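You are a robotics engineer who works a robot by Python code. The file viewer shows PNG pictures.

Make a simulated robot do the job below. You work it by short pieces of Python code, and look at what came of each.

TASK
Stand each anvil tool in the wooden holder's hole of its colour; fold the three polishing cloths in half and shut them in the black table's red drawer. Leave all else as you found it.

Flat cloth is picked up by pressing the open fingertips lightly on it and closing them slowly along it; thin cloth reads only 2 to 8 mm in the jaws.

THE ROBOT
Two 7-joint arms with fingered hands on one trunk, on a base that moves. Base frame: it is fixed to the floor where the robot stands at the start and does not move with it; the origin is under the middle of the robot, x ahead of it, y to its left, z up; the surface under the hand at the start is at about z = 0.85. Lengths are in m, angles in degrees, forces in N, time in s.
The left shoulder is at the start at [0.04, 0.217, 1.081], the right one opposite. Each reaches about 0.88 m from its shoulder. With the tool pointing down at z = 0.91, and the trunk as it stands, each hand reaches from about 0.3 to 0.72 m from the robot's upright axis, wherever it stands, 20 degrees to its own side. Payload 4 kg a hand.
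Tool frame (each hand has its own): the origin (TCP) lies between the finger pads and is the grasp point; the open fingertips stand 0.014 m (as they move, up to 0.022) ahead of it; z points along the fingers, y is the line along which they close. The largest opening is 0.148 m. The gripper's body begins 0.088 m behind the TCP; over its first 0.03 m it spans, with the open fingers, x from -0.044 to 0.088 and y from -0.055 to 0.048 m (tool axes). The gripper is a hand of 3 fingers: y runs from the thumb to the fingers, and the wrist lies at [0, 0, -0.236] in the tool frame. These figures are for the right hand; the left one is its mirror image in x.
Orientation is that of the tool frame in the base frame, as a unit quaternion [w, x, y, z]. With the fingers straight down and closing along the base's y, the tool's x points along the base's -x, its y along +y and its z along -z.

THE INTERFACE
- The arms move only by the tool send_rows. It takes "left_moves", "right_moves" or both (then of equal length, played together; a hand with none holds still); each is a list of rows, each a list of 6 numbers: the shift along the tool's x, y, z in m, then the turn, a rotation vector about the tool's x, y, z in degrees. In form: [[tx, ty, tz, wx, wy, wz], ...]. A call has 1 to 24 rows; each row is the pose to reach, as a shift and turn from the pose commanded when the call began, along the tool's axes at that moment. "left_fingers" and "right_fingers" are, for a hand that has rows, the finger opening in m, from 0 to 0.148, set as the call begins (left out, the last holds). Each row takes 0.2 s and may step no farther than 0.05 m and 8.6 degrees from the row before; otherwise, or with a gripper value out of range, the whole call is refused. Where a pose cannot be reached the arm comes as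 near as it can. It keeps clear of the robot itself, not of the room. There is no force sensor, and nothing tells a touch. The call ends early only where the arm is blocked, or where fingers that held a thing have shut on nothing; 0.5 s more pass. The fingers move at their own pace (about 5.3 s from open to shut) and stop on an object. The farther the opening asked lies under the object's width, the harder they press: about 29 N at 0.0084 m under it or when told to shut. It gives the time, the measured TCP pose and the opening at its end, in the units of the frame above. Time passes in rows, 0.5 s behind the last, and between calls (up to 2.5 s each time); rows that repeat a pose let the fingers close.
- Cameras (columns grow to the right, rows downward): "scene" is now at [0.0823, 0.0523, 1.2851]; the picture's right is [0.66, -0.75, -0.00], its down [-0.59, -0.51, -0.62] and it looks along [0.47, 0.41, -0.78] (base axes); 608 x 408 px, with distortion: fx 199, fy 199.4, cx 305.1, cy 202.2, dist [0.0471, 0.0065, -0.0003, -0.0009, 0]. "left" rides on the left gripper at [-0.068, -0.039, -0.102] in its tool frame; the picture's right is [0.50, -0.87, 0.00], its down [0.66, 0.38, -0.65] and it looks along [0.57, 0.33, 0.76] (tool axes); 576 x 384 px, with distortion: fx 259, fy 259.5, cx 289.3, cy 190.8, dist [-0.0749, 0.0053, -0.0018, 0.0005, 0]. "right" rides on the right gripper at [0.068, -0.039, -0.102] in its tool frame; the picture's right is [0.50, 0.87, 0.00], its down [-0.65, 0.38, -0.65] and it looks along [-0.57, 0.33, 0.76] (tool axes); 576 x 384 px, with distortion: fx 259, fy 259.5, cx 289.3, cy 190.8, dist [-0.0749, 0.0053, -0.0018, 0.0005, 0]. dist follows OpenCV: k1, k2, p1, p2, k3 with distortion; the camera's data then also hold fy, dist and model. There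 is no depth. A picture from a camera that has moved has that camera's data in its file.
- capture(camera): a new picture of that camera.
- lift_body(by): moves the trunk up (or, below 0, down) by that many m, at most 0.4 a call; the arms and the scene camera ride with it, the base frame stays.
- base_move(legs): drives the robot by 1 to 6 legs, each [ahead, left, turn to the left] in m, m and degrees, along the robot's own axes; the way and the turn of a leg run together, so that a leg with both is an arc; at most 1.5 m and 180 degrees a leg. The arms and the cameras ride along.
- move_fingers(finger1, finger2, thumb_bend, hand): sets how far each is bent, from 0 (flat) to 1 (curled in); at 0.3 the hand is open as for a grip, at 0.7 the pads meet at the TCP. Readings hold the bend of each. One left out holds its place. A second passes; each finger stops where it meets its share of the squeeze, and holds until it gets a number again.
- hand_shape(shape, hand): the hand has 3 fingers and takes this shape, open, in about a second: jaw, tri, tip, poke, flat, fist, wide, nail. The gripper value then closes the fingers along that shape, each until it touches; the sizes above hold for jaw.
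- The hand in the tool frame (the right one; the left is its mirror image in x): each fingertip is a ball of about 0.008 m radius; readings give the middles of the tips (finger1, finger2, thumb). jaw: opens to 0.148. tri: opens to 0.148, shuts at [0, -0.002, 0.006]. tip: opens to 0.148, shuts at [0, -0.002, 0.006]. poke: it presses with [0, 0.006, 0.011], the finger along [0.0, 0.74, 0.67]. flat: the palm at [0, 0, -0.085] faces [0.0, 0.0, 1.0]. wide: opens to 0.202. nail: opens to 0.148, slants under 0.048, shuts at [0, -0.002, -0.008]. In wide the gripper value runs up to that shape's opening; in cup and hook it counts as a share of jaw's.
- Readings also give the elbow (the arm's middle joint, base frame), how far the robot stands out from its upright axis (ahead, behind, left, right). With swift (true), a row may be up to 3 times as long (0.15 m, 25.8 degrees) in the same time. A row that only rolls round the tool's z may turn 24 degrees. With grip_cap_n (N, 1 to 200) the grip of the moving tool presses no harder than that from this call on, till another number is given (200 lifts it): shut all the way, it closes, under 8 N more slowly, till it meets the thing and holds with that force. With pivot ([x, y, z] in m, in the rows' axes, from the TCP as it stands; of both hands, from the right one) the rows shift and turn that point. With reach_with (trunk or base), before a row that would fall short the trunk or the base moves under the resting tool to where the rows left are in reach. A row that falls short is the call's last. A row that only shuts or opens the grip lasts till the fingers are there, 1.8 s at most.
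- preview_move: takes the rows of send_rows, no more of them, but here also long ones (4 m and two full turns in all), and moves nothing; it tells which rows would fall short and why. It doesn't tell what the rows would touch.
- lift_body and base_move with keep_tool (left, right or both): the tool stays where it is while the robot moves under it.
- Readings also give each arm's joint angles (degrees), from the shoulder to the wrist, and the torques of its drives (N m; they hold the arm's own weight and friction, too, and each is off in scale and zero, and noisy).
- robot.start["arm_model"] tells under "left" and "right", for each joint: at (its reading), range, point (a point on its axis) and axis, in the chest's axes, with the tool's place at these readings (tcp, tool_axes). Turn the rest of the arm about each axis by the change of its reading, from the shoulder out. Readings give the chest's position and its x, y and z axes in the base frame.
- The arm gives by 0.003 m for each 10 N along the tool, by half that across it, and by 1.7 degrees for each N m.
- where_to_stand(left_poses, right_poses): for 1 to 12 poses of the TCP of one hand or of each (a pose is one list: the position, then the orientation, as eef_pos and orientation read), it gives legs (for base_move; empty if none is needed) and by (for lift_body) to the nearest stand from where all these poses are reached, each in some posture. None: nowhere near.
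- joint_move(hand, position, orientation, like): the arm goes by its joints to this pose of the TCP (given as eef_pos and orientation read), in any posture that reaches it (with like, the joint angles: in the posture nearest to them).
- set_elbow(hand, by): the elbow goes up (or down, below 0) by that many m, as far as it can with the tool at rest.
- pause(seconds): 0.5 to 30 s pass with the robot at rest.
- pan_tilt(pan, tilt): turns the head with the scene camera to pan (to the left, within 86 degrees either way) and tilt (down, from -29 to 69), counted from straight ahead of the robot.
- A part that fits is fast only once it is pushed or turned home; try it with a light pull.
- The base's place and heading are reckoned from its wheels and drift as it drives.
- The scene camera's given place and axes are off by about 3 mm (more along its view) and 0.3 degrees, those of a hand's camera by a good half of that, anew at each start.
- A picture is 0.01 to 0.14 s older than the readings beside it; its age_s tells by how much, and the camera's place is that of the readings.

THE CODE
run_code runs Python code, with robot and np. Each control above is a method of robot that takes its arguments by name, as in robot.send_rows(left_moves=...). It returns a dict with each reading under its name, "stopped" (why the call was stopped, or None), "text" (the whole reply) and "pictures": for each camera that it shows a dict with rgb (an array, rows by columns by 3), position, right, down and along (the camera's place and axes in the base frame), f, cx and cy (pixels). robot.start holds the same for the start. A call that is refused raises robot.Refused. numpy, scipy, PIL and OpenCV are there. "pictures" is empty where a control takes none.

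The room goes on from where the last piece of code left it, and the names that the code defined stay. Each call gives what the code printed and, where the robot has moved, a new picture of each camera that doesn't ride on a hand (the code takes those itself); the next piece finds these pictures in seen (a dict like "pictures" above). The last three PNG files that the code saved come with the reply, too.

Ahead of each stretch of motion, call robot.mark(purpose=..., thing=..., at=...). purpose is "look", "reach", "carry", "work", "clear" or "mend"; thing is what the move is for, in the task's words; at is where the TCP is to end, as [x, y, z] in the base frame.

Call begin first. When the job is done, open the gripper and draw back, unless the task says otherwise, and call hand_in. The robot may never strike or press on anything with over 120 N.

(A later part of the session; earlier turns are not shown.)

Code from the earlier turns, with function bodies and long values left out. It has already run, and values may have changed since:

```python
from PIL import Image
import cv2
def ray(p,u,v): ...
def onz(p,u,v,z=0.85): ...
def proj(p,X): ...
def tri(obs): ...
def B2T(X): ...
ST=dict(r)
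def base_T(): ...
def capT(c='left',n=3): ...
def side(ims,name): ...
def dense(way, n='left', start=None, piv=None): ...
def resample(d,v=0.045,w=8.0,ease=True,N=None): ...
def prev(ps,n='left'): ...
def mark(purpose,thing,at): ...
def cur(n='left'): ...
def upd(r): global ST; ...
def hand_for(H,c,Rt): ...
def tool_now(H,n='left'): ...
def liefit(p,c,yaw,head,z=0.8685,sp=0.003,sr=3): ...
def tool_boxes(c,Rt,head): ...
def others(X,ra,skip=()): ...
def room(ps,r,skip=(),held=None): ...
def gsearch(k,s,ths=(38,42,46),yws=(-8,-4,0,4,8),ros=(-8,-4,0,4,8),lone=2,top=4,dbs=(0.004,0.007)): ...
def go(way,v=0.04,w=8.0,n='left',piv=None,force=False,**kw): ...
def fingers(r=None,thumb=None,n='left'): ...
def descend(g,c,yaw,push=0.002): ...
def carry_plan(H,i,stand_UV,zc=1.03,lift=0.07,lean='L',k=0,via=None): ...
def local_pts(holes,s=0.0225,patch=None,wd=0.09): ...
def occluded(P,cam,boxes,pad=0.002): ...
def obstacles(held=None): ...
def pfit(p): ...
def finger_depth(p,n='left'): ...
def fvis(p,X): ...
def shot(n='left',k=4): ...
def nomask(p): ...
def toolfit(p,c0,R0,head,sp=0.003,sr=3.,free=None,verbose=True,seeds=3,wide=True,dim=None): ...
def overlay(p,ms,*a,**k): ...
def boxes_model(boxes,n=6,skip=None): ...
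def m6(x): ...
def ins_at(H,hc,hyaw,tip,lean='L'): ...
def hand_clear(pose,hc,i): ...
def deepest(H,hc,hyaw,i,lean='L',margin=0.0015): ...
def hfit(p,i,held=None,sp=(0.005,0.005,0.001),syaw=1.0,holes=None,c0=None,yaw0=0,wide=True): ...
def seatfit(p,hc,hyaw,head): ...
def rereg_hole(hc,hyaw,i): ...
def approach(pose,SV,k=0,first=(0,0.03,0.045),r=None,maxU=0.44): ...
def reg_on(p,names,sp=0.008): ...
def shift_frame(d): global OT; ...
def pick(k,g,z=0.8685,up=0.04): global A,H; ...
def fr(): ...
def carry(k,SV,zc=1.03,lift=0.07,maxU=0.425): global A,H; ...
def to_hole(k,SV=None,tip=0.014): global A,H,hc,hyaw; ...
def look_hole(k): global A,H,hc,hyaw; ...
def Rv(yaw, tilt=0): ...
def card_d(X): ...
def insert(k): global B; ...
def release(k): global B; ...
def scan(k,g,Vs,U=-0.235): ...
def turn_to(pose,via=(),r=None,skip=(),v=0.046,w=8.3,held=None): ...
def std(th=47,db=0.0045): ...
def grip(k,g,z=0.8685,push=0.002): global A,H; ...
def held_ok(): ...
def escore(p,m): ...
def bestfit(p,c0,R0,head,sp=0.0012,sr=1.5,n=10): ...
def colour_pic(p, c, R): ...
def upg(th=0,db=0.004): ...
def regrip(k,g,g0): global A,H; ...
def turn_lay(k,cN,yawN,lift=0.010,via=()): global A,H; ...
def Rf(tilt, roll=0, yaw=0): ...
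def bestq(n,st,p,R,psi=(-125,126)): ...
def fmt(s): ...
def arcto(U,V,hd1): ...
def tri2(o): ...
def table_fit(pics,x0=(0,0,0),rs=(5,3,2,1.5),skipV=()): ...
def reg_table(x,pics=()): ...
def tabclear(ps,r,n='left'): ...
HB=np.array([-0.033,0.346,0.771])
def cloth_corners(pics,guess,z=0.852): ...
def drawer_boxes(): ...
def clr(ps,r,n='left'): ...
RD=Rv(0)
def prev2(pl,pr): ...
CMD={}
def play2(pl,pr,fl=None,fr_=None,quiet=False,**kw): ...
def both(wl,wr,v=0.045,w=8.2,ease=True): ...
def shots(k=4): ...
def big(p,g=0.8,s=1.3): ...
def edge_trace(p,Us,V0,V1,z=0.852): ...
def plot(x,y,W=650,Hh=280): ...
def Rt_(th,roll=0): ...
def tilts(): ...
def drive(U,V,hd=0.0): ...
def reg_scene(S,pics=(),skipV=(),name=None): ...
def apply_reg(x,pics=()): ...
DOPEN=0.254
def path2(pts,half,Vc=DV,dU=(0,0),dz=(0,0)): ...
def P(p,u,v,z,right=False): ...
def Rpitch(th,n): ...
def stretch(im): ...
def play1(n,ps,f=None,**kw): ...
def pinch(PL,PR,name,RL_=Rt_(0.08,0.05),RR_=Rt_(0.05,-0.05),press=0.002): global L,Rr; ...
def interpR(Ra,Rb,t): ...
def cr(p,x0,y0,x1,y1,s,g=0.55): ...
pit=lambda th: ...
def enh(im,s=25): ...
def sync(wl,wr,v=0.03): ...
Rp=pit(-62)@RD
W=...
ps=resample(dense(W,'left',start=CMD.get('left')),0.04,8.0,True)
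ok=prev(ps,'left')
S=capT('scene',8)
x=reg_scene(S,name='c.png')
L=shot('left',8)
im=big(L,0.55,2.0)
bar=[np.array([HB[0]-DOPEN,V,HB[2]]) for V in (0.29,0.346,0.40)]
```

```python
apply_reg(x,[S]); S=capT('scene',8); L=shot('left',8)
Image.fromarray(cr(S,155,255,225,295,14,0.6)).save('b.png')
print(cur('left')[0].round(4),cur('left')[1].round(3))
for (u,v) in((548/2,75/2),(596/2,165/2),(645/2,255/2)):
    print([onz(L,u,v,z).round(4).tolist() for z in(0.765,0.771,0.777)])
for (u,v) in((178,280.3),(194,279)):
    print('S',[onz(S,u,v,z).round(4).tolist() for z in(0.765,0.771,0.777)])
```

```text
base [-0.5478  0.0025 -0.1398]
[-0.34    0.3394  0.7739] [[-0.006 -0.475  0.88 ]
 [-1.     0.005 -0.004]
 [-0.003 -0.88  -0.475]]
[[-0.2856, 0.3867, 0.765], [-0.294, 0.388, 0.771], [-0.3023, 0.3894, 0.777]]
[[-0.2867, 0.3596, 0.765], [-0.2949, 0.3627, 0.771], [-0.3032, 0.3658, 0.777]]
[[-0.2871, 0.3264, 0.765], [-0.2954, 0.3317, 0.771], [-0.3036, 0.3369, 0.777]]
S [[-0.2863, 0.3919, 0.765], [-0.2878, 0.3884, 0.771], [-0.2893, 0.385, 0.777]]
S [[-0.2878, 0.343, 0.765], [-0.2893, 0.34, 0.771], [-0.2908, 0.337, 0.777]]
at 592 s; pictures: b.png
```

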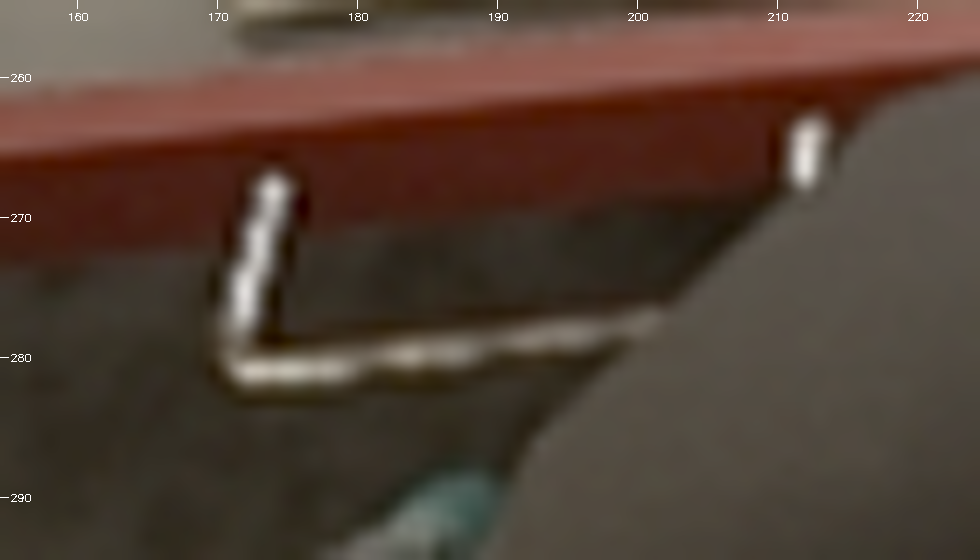

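```python
L1=L; CMD['left']=cur('left')
ps=[(np.array([-0.33,0.342,0.774]),Rp),(np.array([-0.321,0.345,0.774]),Rp),(np.array([-0.316,0.346,0.774]),Rp)]
r=play1('left',ps)
L=shot('left',8)
side([cr(L1,240,0,380,170,5,0.5),cr(L,200,0,340,190,5,0.5)],'a.png')
```

```text
left tcp [-0.3167  0.3468  0.7736] err [-0.7  0.8 -0.4] 0.23 w 0.0065 [[-0.0089, 0.0056, 0.005], [0.0093, 0.0048, 0.0053], [0.0005, -0.0105, 0.0059]] tq [-0.99, 12.72, 1.3, 2.14]
at 593 s; pictures: scene, a.png
```

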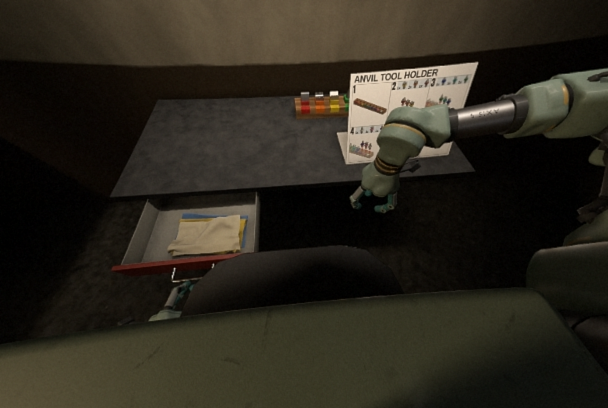

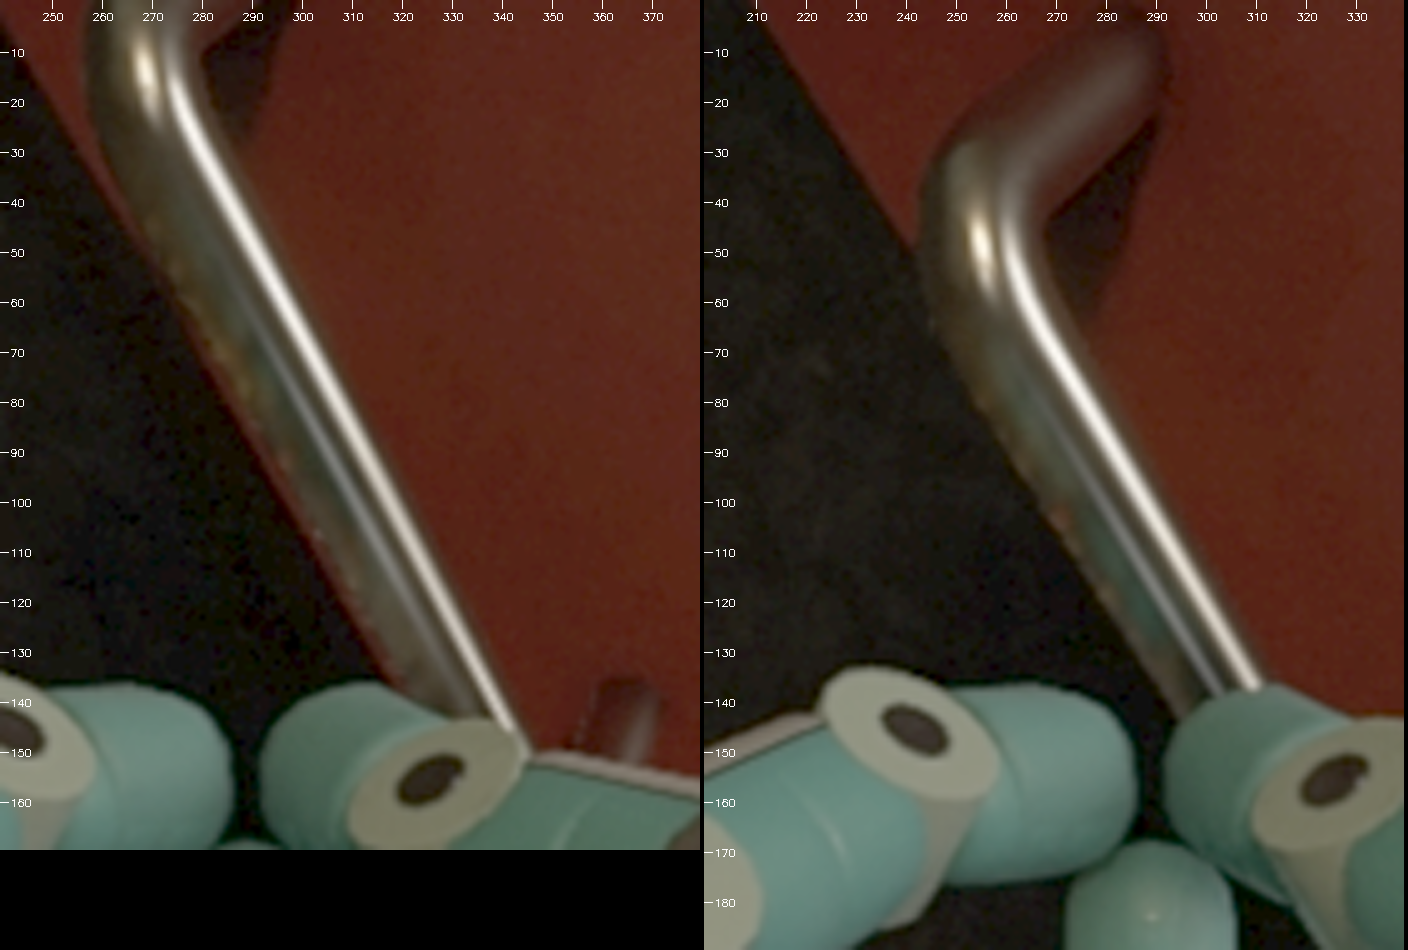

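```python
def plane(p,a,b):
    o,d1=ray(p,*a); o,d2=ray(p,*b); n=np.cross(d1,d2); n/=np.linalg.norm(n); return n,n@o
# centre lines from both outlines (row 70/120 in the first, 80/125 in the second)
n1,c1=plane(L1,((281+305)/2,70),((311+333)/2,120)); n2,c2=plane(L,((253+280)/2,80),((283+305.5)/2,125))
for V in(0.346,): print(np.linalg.solve(np.array([n1,n2,[0,1,0]]),[c1,c2,V]).round(4))
for z in(0.765,0.768,0.771,0.774): print(z,onz(L1,322,120,z).round(4),onz(L,294.2,125,z).round(4))
print(tri([(L1,268.5,14),(L,255,48)]))
```

```text
[-0.2931  0.346   0.7715]
0.765 [-0.2836  0.3298  0.765 ] [-0.2857  0.3538  0.765 ]
0.768 [-0.2879  0.3323  0.768 ] [-0.2892  0.3558  0.768 ]
0.771 [-0.2921  0.3349  0.771 ] [-0.2926  0.3578  0.771 ]
0.774 [-0.2963  0.3374  0.774 ] [-0.2961  0.3598  0.774 ]
(array([-0.28304931,  0.39750456,  0.76728673]), [0.0001, 0.0001])
at 593 s; pictures: none, as the robot has not moved
```

```python
mark('work','red drawer',[-0.048,0.346,0.776])
Us=[-0.311,-0.306,-0.300,-0.289,-0.27,-0.245,-0.217,-0.189,-0.161,-0.134,-0.11,-0.09,-0.075,-0.065,-0.059,-0.055,-0.052]
ps=[(np.array([U,0.346,0.7762]),Rp) for U in Us]
ok=prev(ps+[(np.array([-0.04,0.346,0.7762]),Rp)],'left'); print(ok)
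if 'every' in ok:
    r=play1('left',ps); print(ST['left_joint torques'],ST['left_joint angles'])
    L=shot('left',6); S=capT('scene',6); Image.fromarray(big(L,0.5,1.8)).save('a.png'); Image.fromarray(cr(S,100,150,320,280,5,0.55)).save('b.png')
```

```text
every row is in reach
left tcp [-0.0557  0.3473  0.774 ] err [-3.7  1.3 -2.2] 0.34 w 0.0068 [[-0.01, 0.0057, 0.0059], [0.0096, 0.0063, 0.0062], [0.0, -0.0124, 0.0058]] tq [10.67, 11.07, 7.32, 2.46]
[10.67, 11.07, 7.32, 2.46, -1.44, -1.0, -0.08] [17.8, 56.3, -67.7, 101.1, -23.7, -51.0, -61.0]
at 597 s; pictures: scene, a.png, b.png
```

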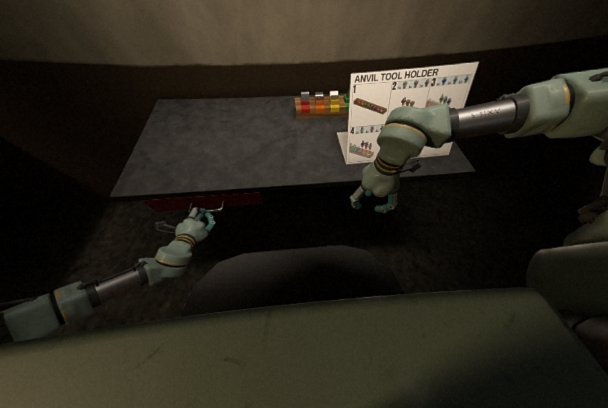

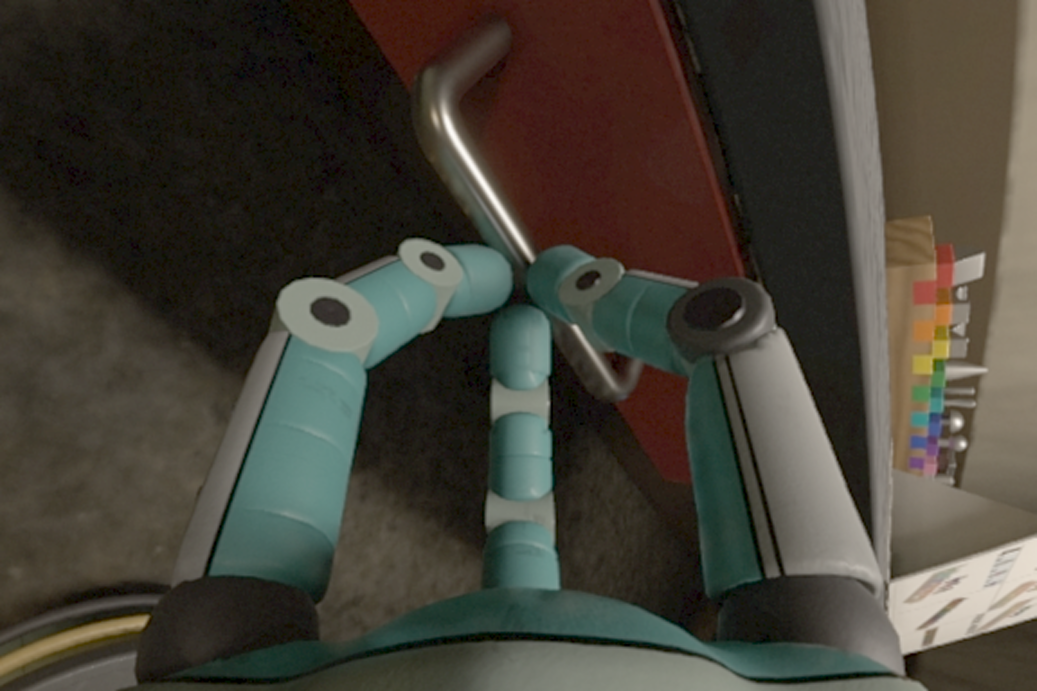

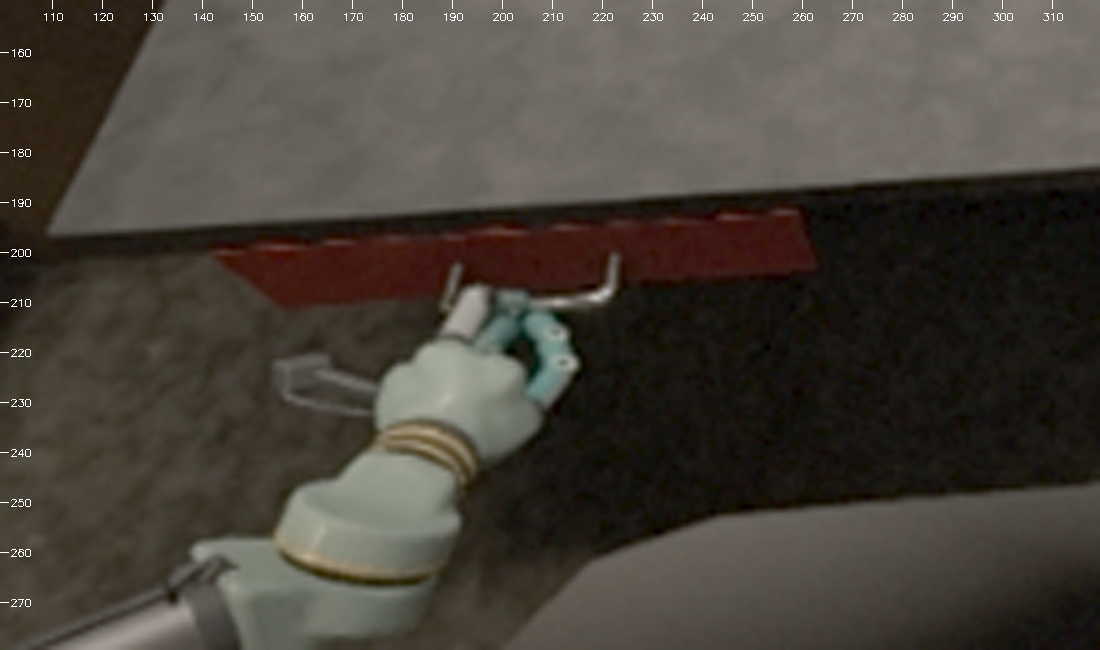

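```python
ps=[(np.array([U,0.346,0.7765]),Rp) for U in (-0.0495,-0.047,-0.045,-0.044)]
r=play1('left',ps); print(ST['left_joint torques'])
L2=shot('left',6); side([big(L,0.5,1.2),big(L2,0.5,1.2)],'a.png')
```

```text
left tcp [-0.0509  0.347   0.7738] err [-6.9  1.  -2.7] 0.53 w 0.0072 [[-0.01, 0.0057, 0.0059], [0.01, 0.0046, 0.0062], [-0.0004, -0.0099, 0.0042]] tq [14.23, 10.31, 9.19, 1.62]
[14.23, 10.31, 9.19, 1.62, -1.83, -1.15, -0.14]
at 598 s; pictures: scene, a.png
```

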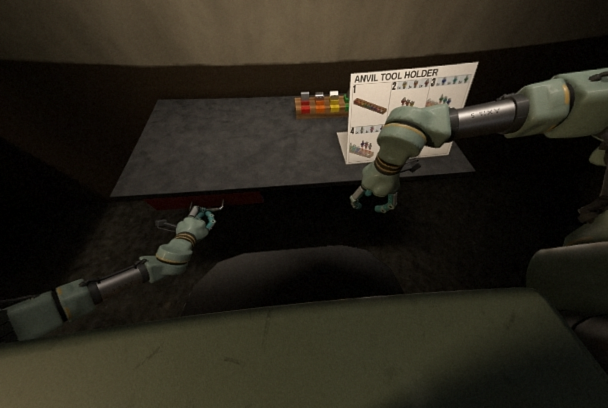

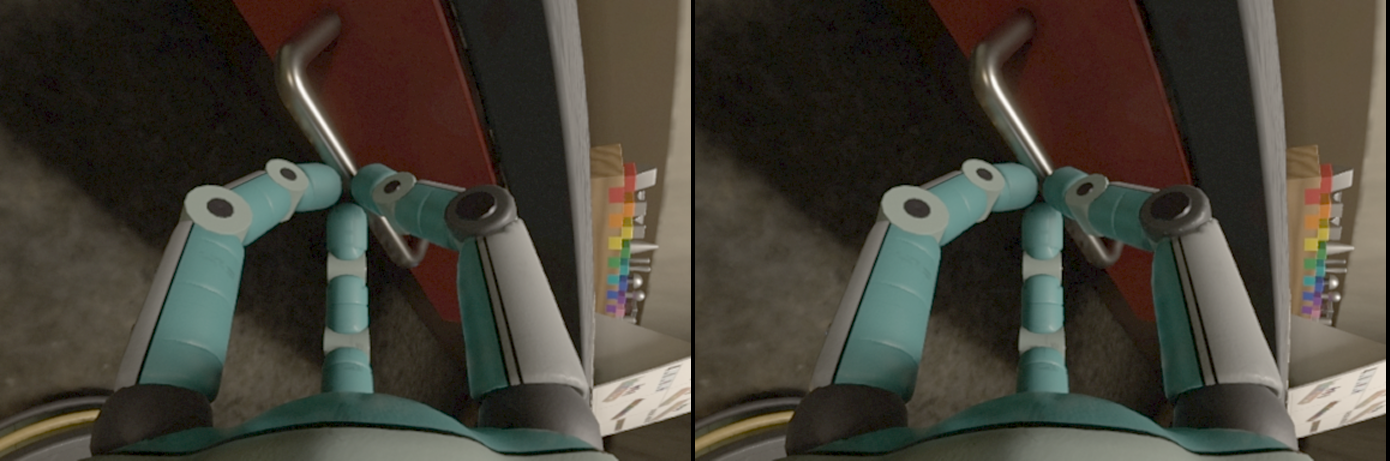

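```python
mark('clear','red drawer',[-0.22,0.36,0.80])
pl=[(np.array(p),Rp) for p in ([-0.056,0.346,0.7765],[-0.072,0.346,0.777],[-0.097,0.347,0.779],[-0.127,0.349,0.783],[-0.157,0.352,0.788],[-0.183,0.355,0.793],[-0.203,0.358,0.797],[-0.215,0.36,0.799],[-0.22,0.36,0.80])]
CMD['right']=cur('right'); q,Rq=CMD['right']
pr=[(q+np.array([-0.02,-0.03,0])*(lambda t:t*t*(3-2*t))((i+1)/len(pl)),Rq) for i in range(len(pl))]
ok=prev2(pl,pr); print(ok)
r=play2(pl,pr,fl=0.08,fr_=0.08)
S=capT('scene',10); L,Rr=shots(6)
Image.fromarray(cr(S,100,60,500,280,3,0.6)).save('b.png'); side([big(L,0.5),big(Rr,0.6)],'a.png')
s0=robot.start['pictures']['scene']; Image.fromarray(cv2.resize((255*(s0['rgb']/255.)**0.6).astype(np.uint8),None,fx=2,fy=2,interpolation=cv2.INTER_CUBIC)).save('c.png')
```

```text
every row is in reach
left tcp [-0.2205  0.3608  0.7997] err [-0.5  0.8 -0.3] 0.27 q [-5, 68, -68, 120, -38, -69, -43] w 0.0799 [[-0.0426, 0.0245, 0.0059], [0.0427, 0.0239, 0.0056], [-0.0002, -0.048, 0.0065]]
right tcp [-0.1877 -0.2464  0.9694] err [ 0.4 -1.9 -0.5] 0.00 q [100, 55, -115, 132, -123, 88, 66] w 0.0788 [[0.0412, 0.0242, 0.0057], [-0.041, 0.0242, 0.0055], [0.0001, -0.048, 0.0052]]
t 601.1 chest 1.2586
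at 601 s; pictures: scene, b.png, a.png, c.png
```

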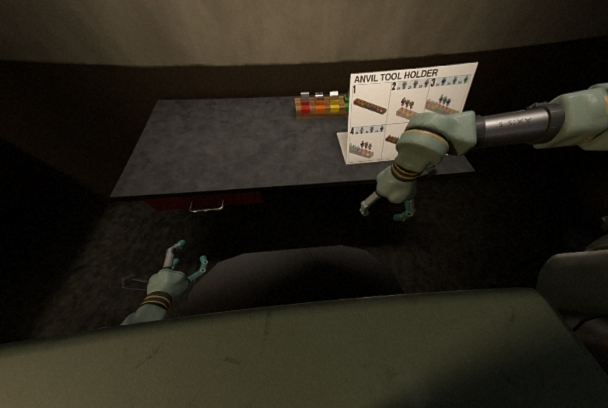

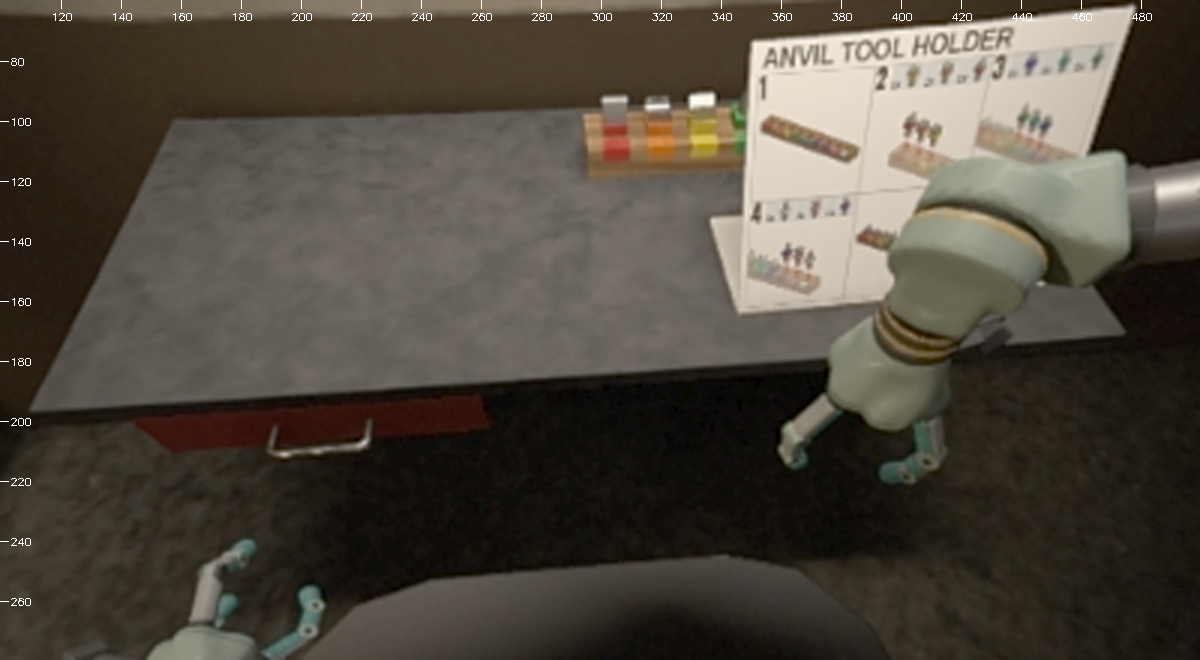

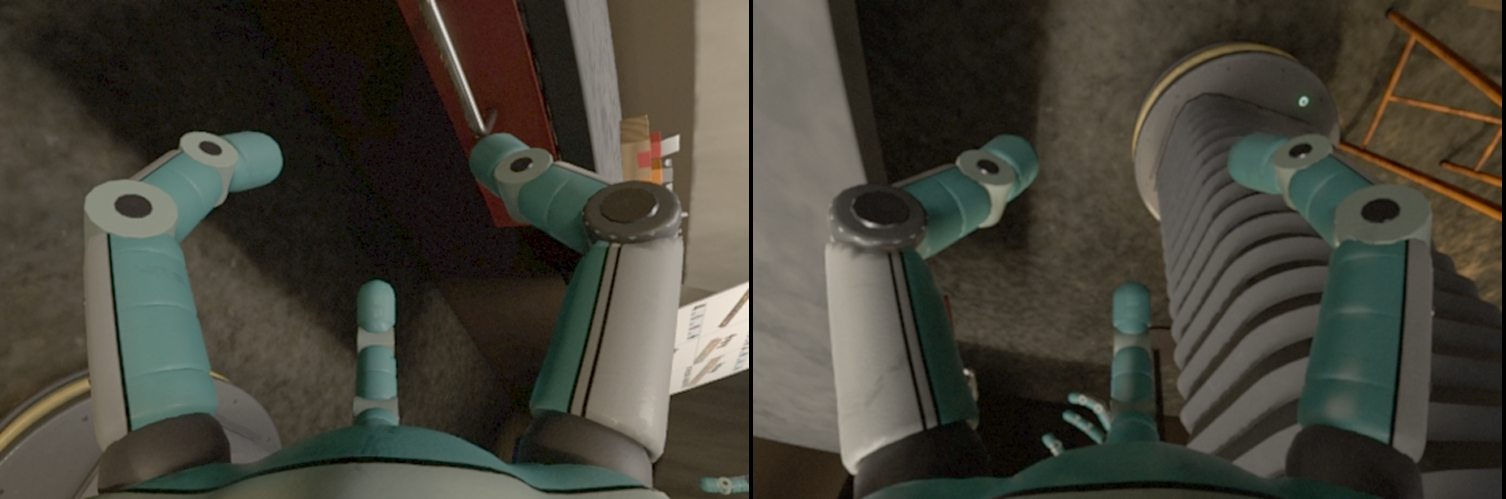

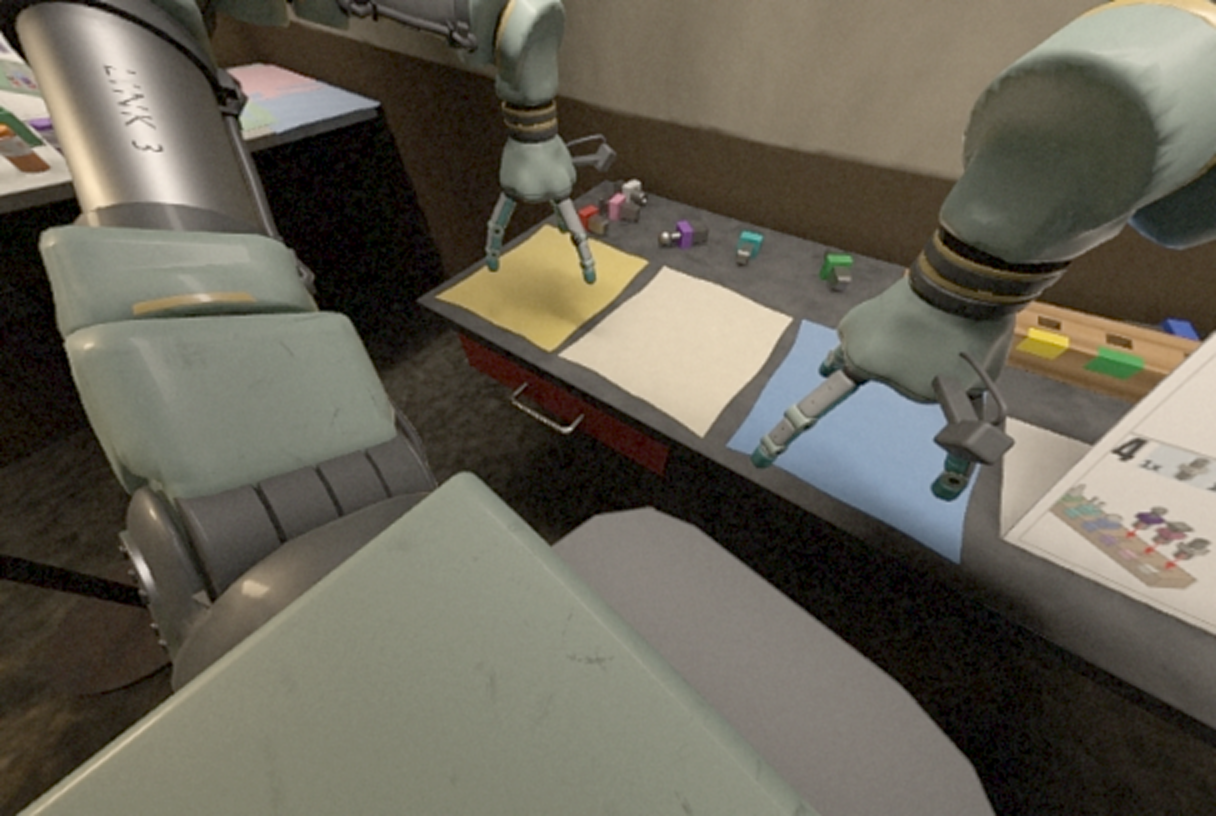

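```python
for (u,v) in((195,210.8),(215,209.4)): print('bar now',onz(S,u,v,0.771).round(4))
for (u,v) in((130,196.3),(200,192.8),(260,189.5)): print('table edge',onz(S,u,v,0.85).round(4))
print('panel bottom',onz(S,157,210.3,0.727).round(4),onz(S,262.5,202.8,0.727).round(4))
Image.fromarray(cr(S,135,180,275,225,9,0.55)).save('b.png')
Image.fromarray(np.rot90(cr(L2,480,110,576,290,6,0.6),1).copy()).save('a.png')
```

```text
bar now [-0.0337  0.3896  0.771 ]
bar now [-0.0341  0.3149  0.771 ]
table edge [-0.0029  0.5741  0.85  ]
table edge [-0.0075  0.3417  0.85  ]
table edge [-0.0112  0.1269  0.85  ]
panel bottom [0.0096 0.5645 0.727 ] [0.0081 0.1403 0.727 ]
at 601 s; pictures: b.png, a.png
```

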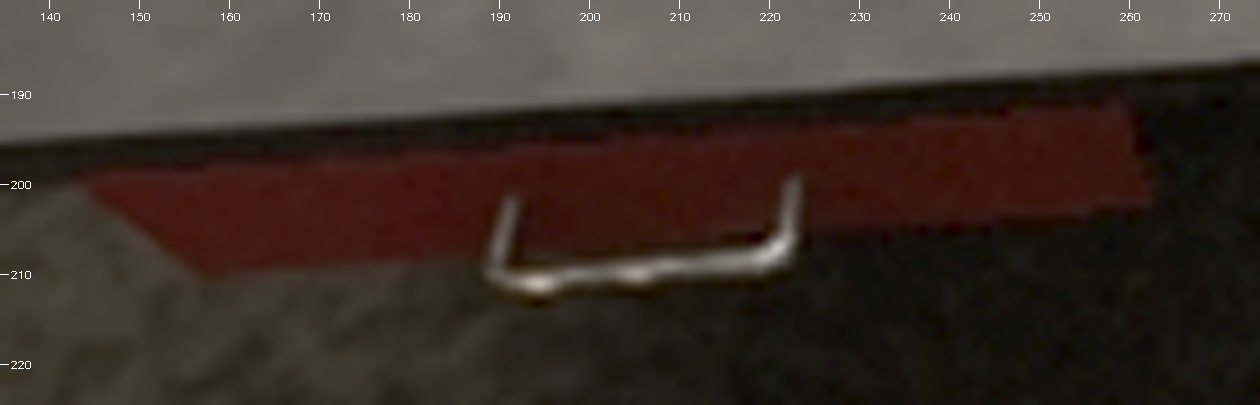

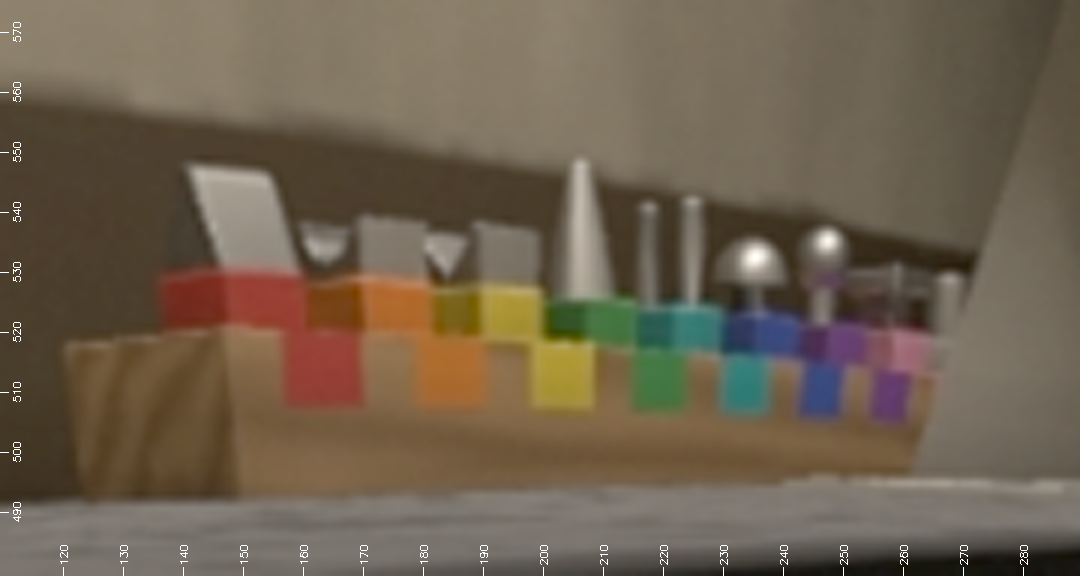

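Request:
hand_in()

```text
Handed in.
```

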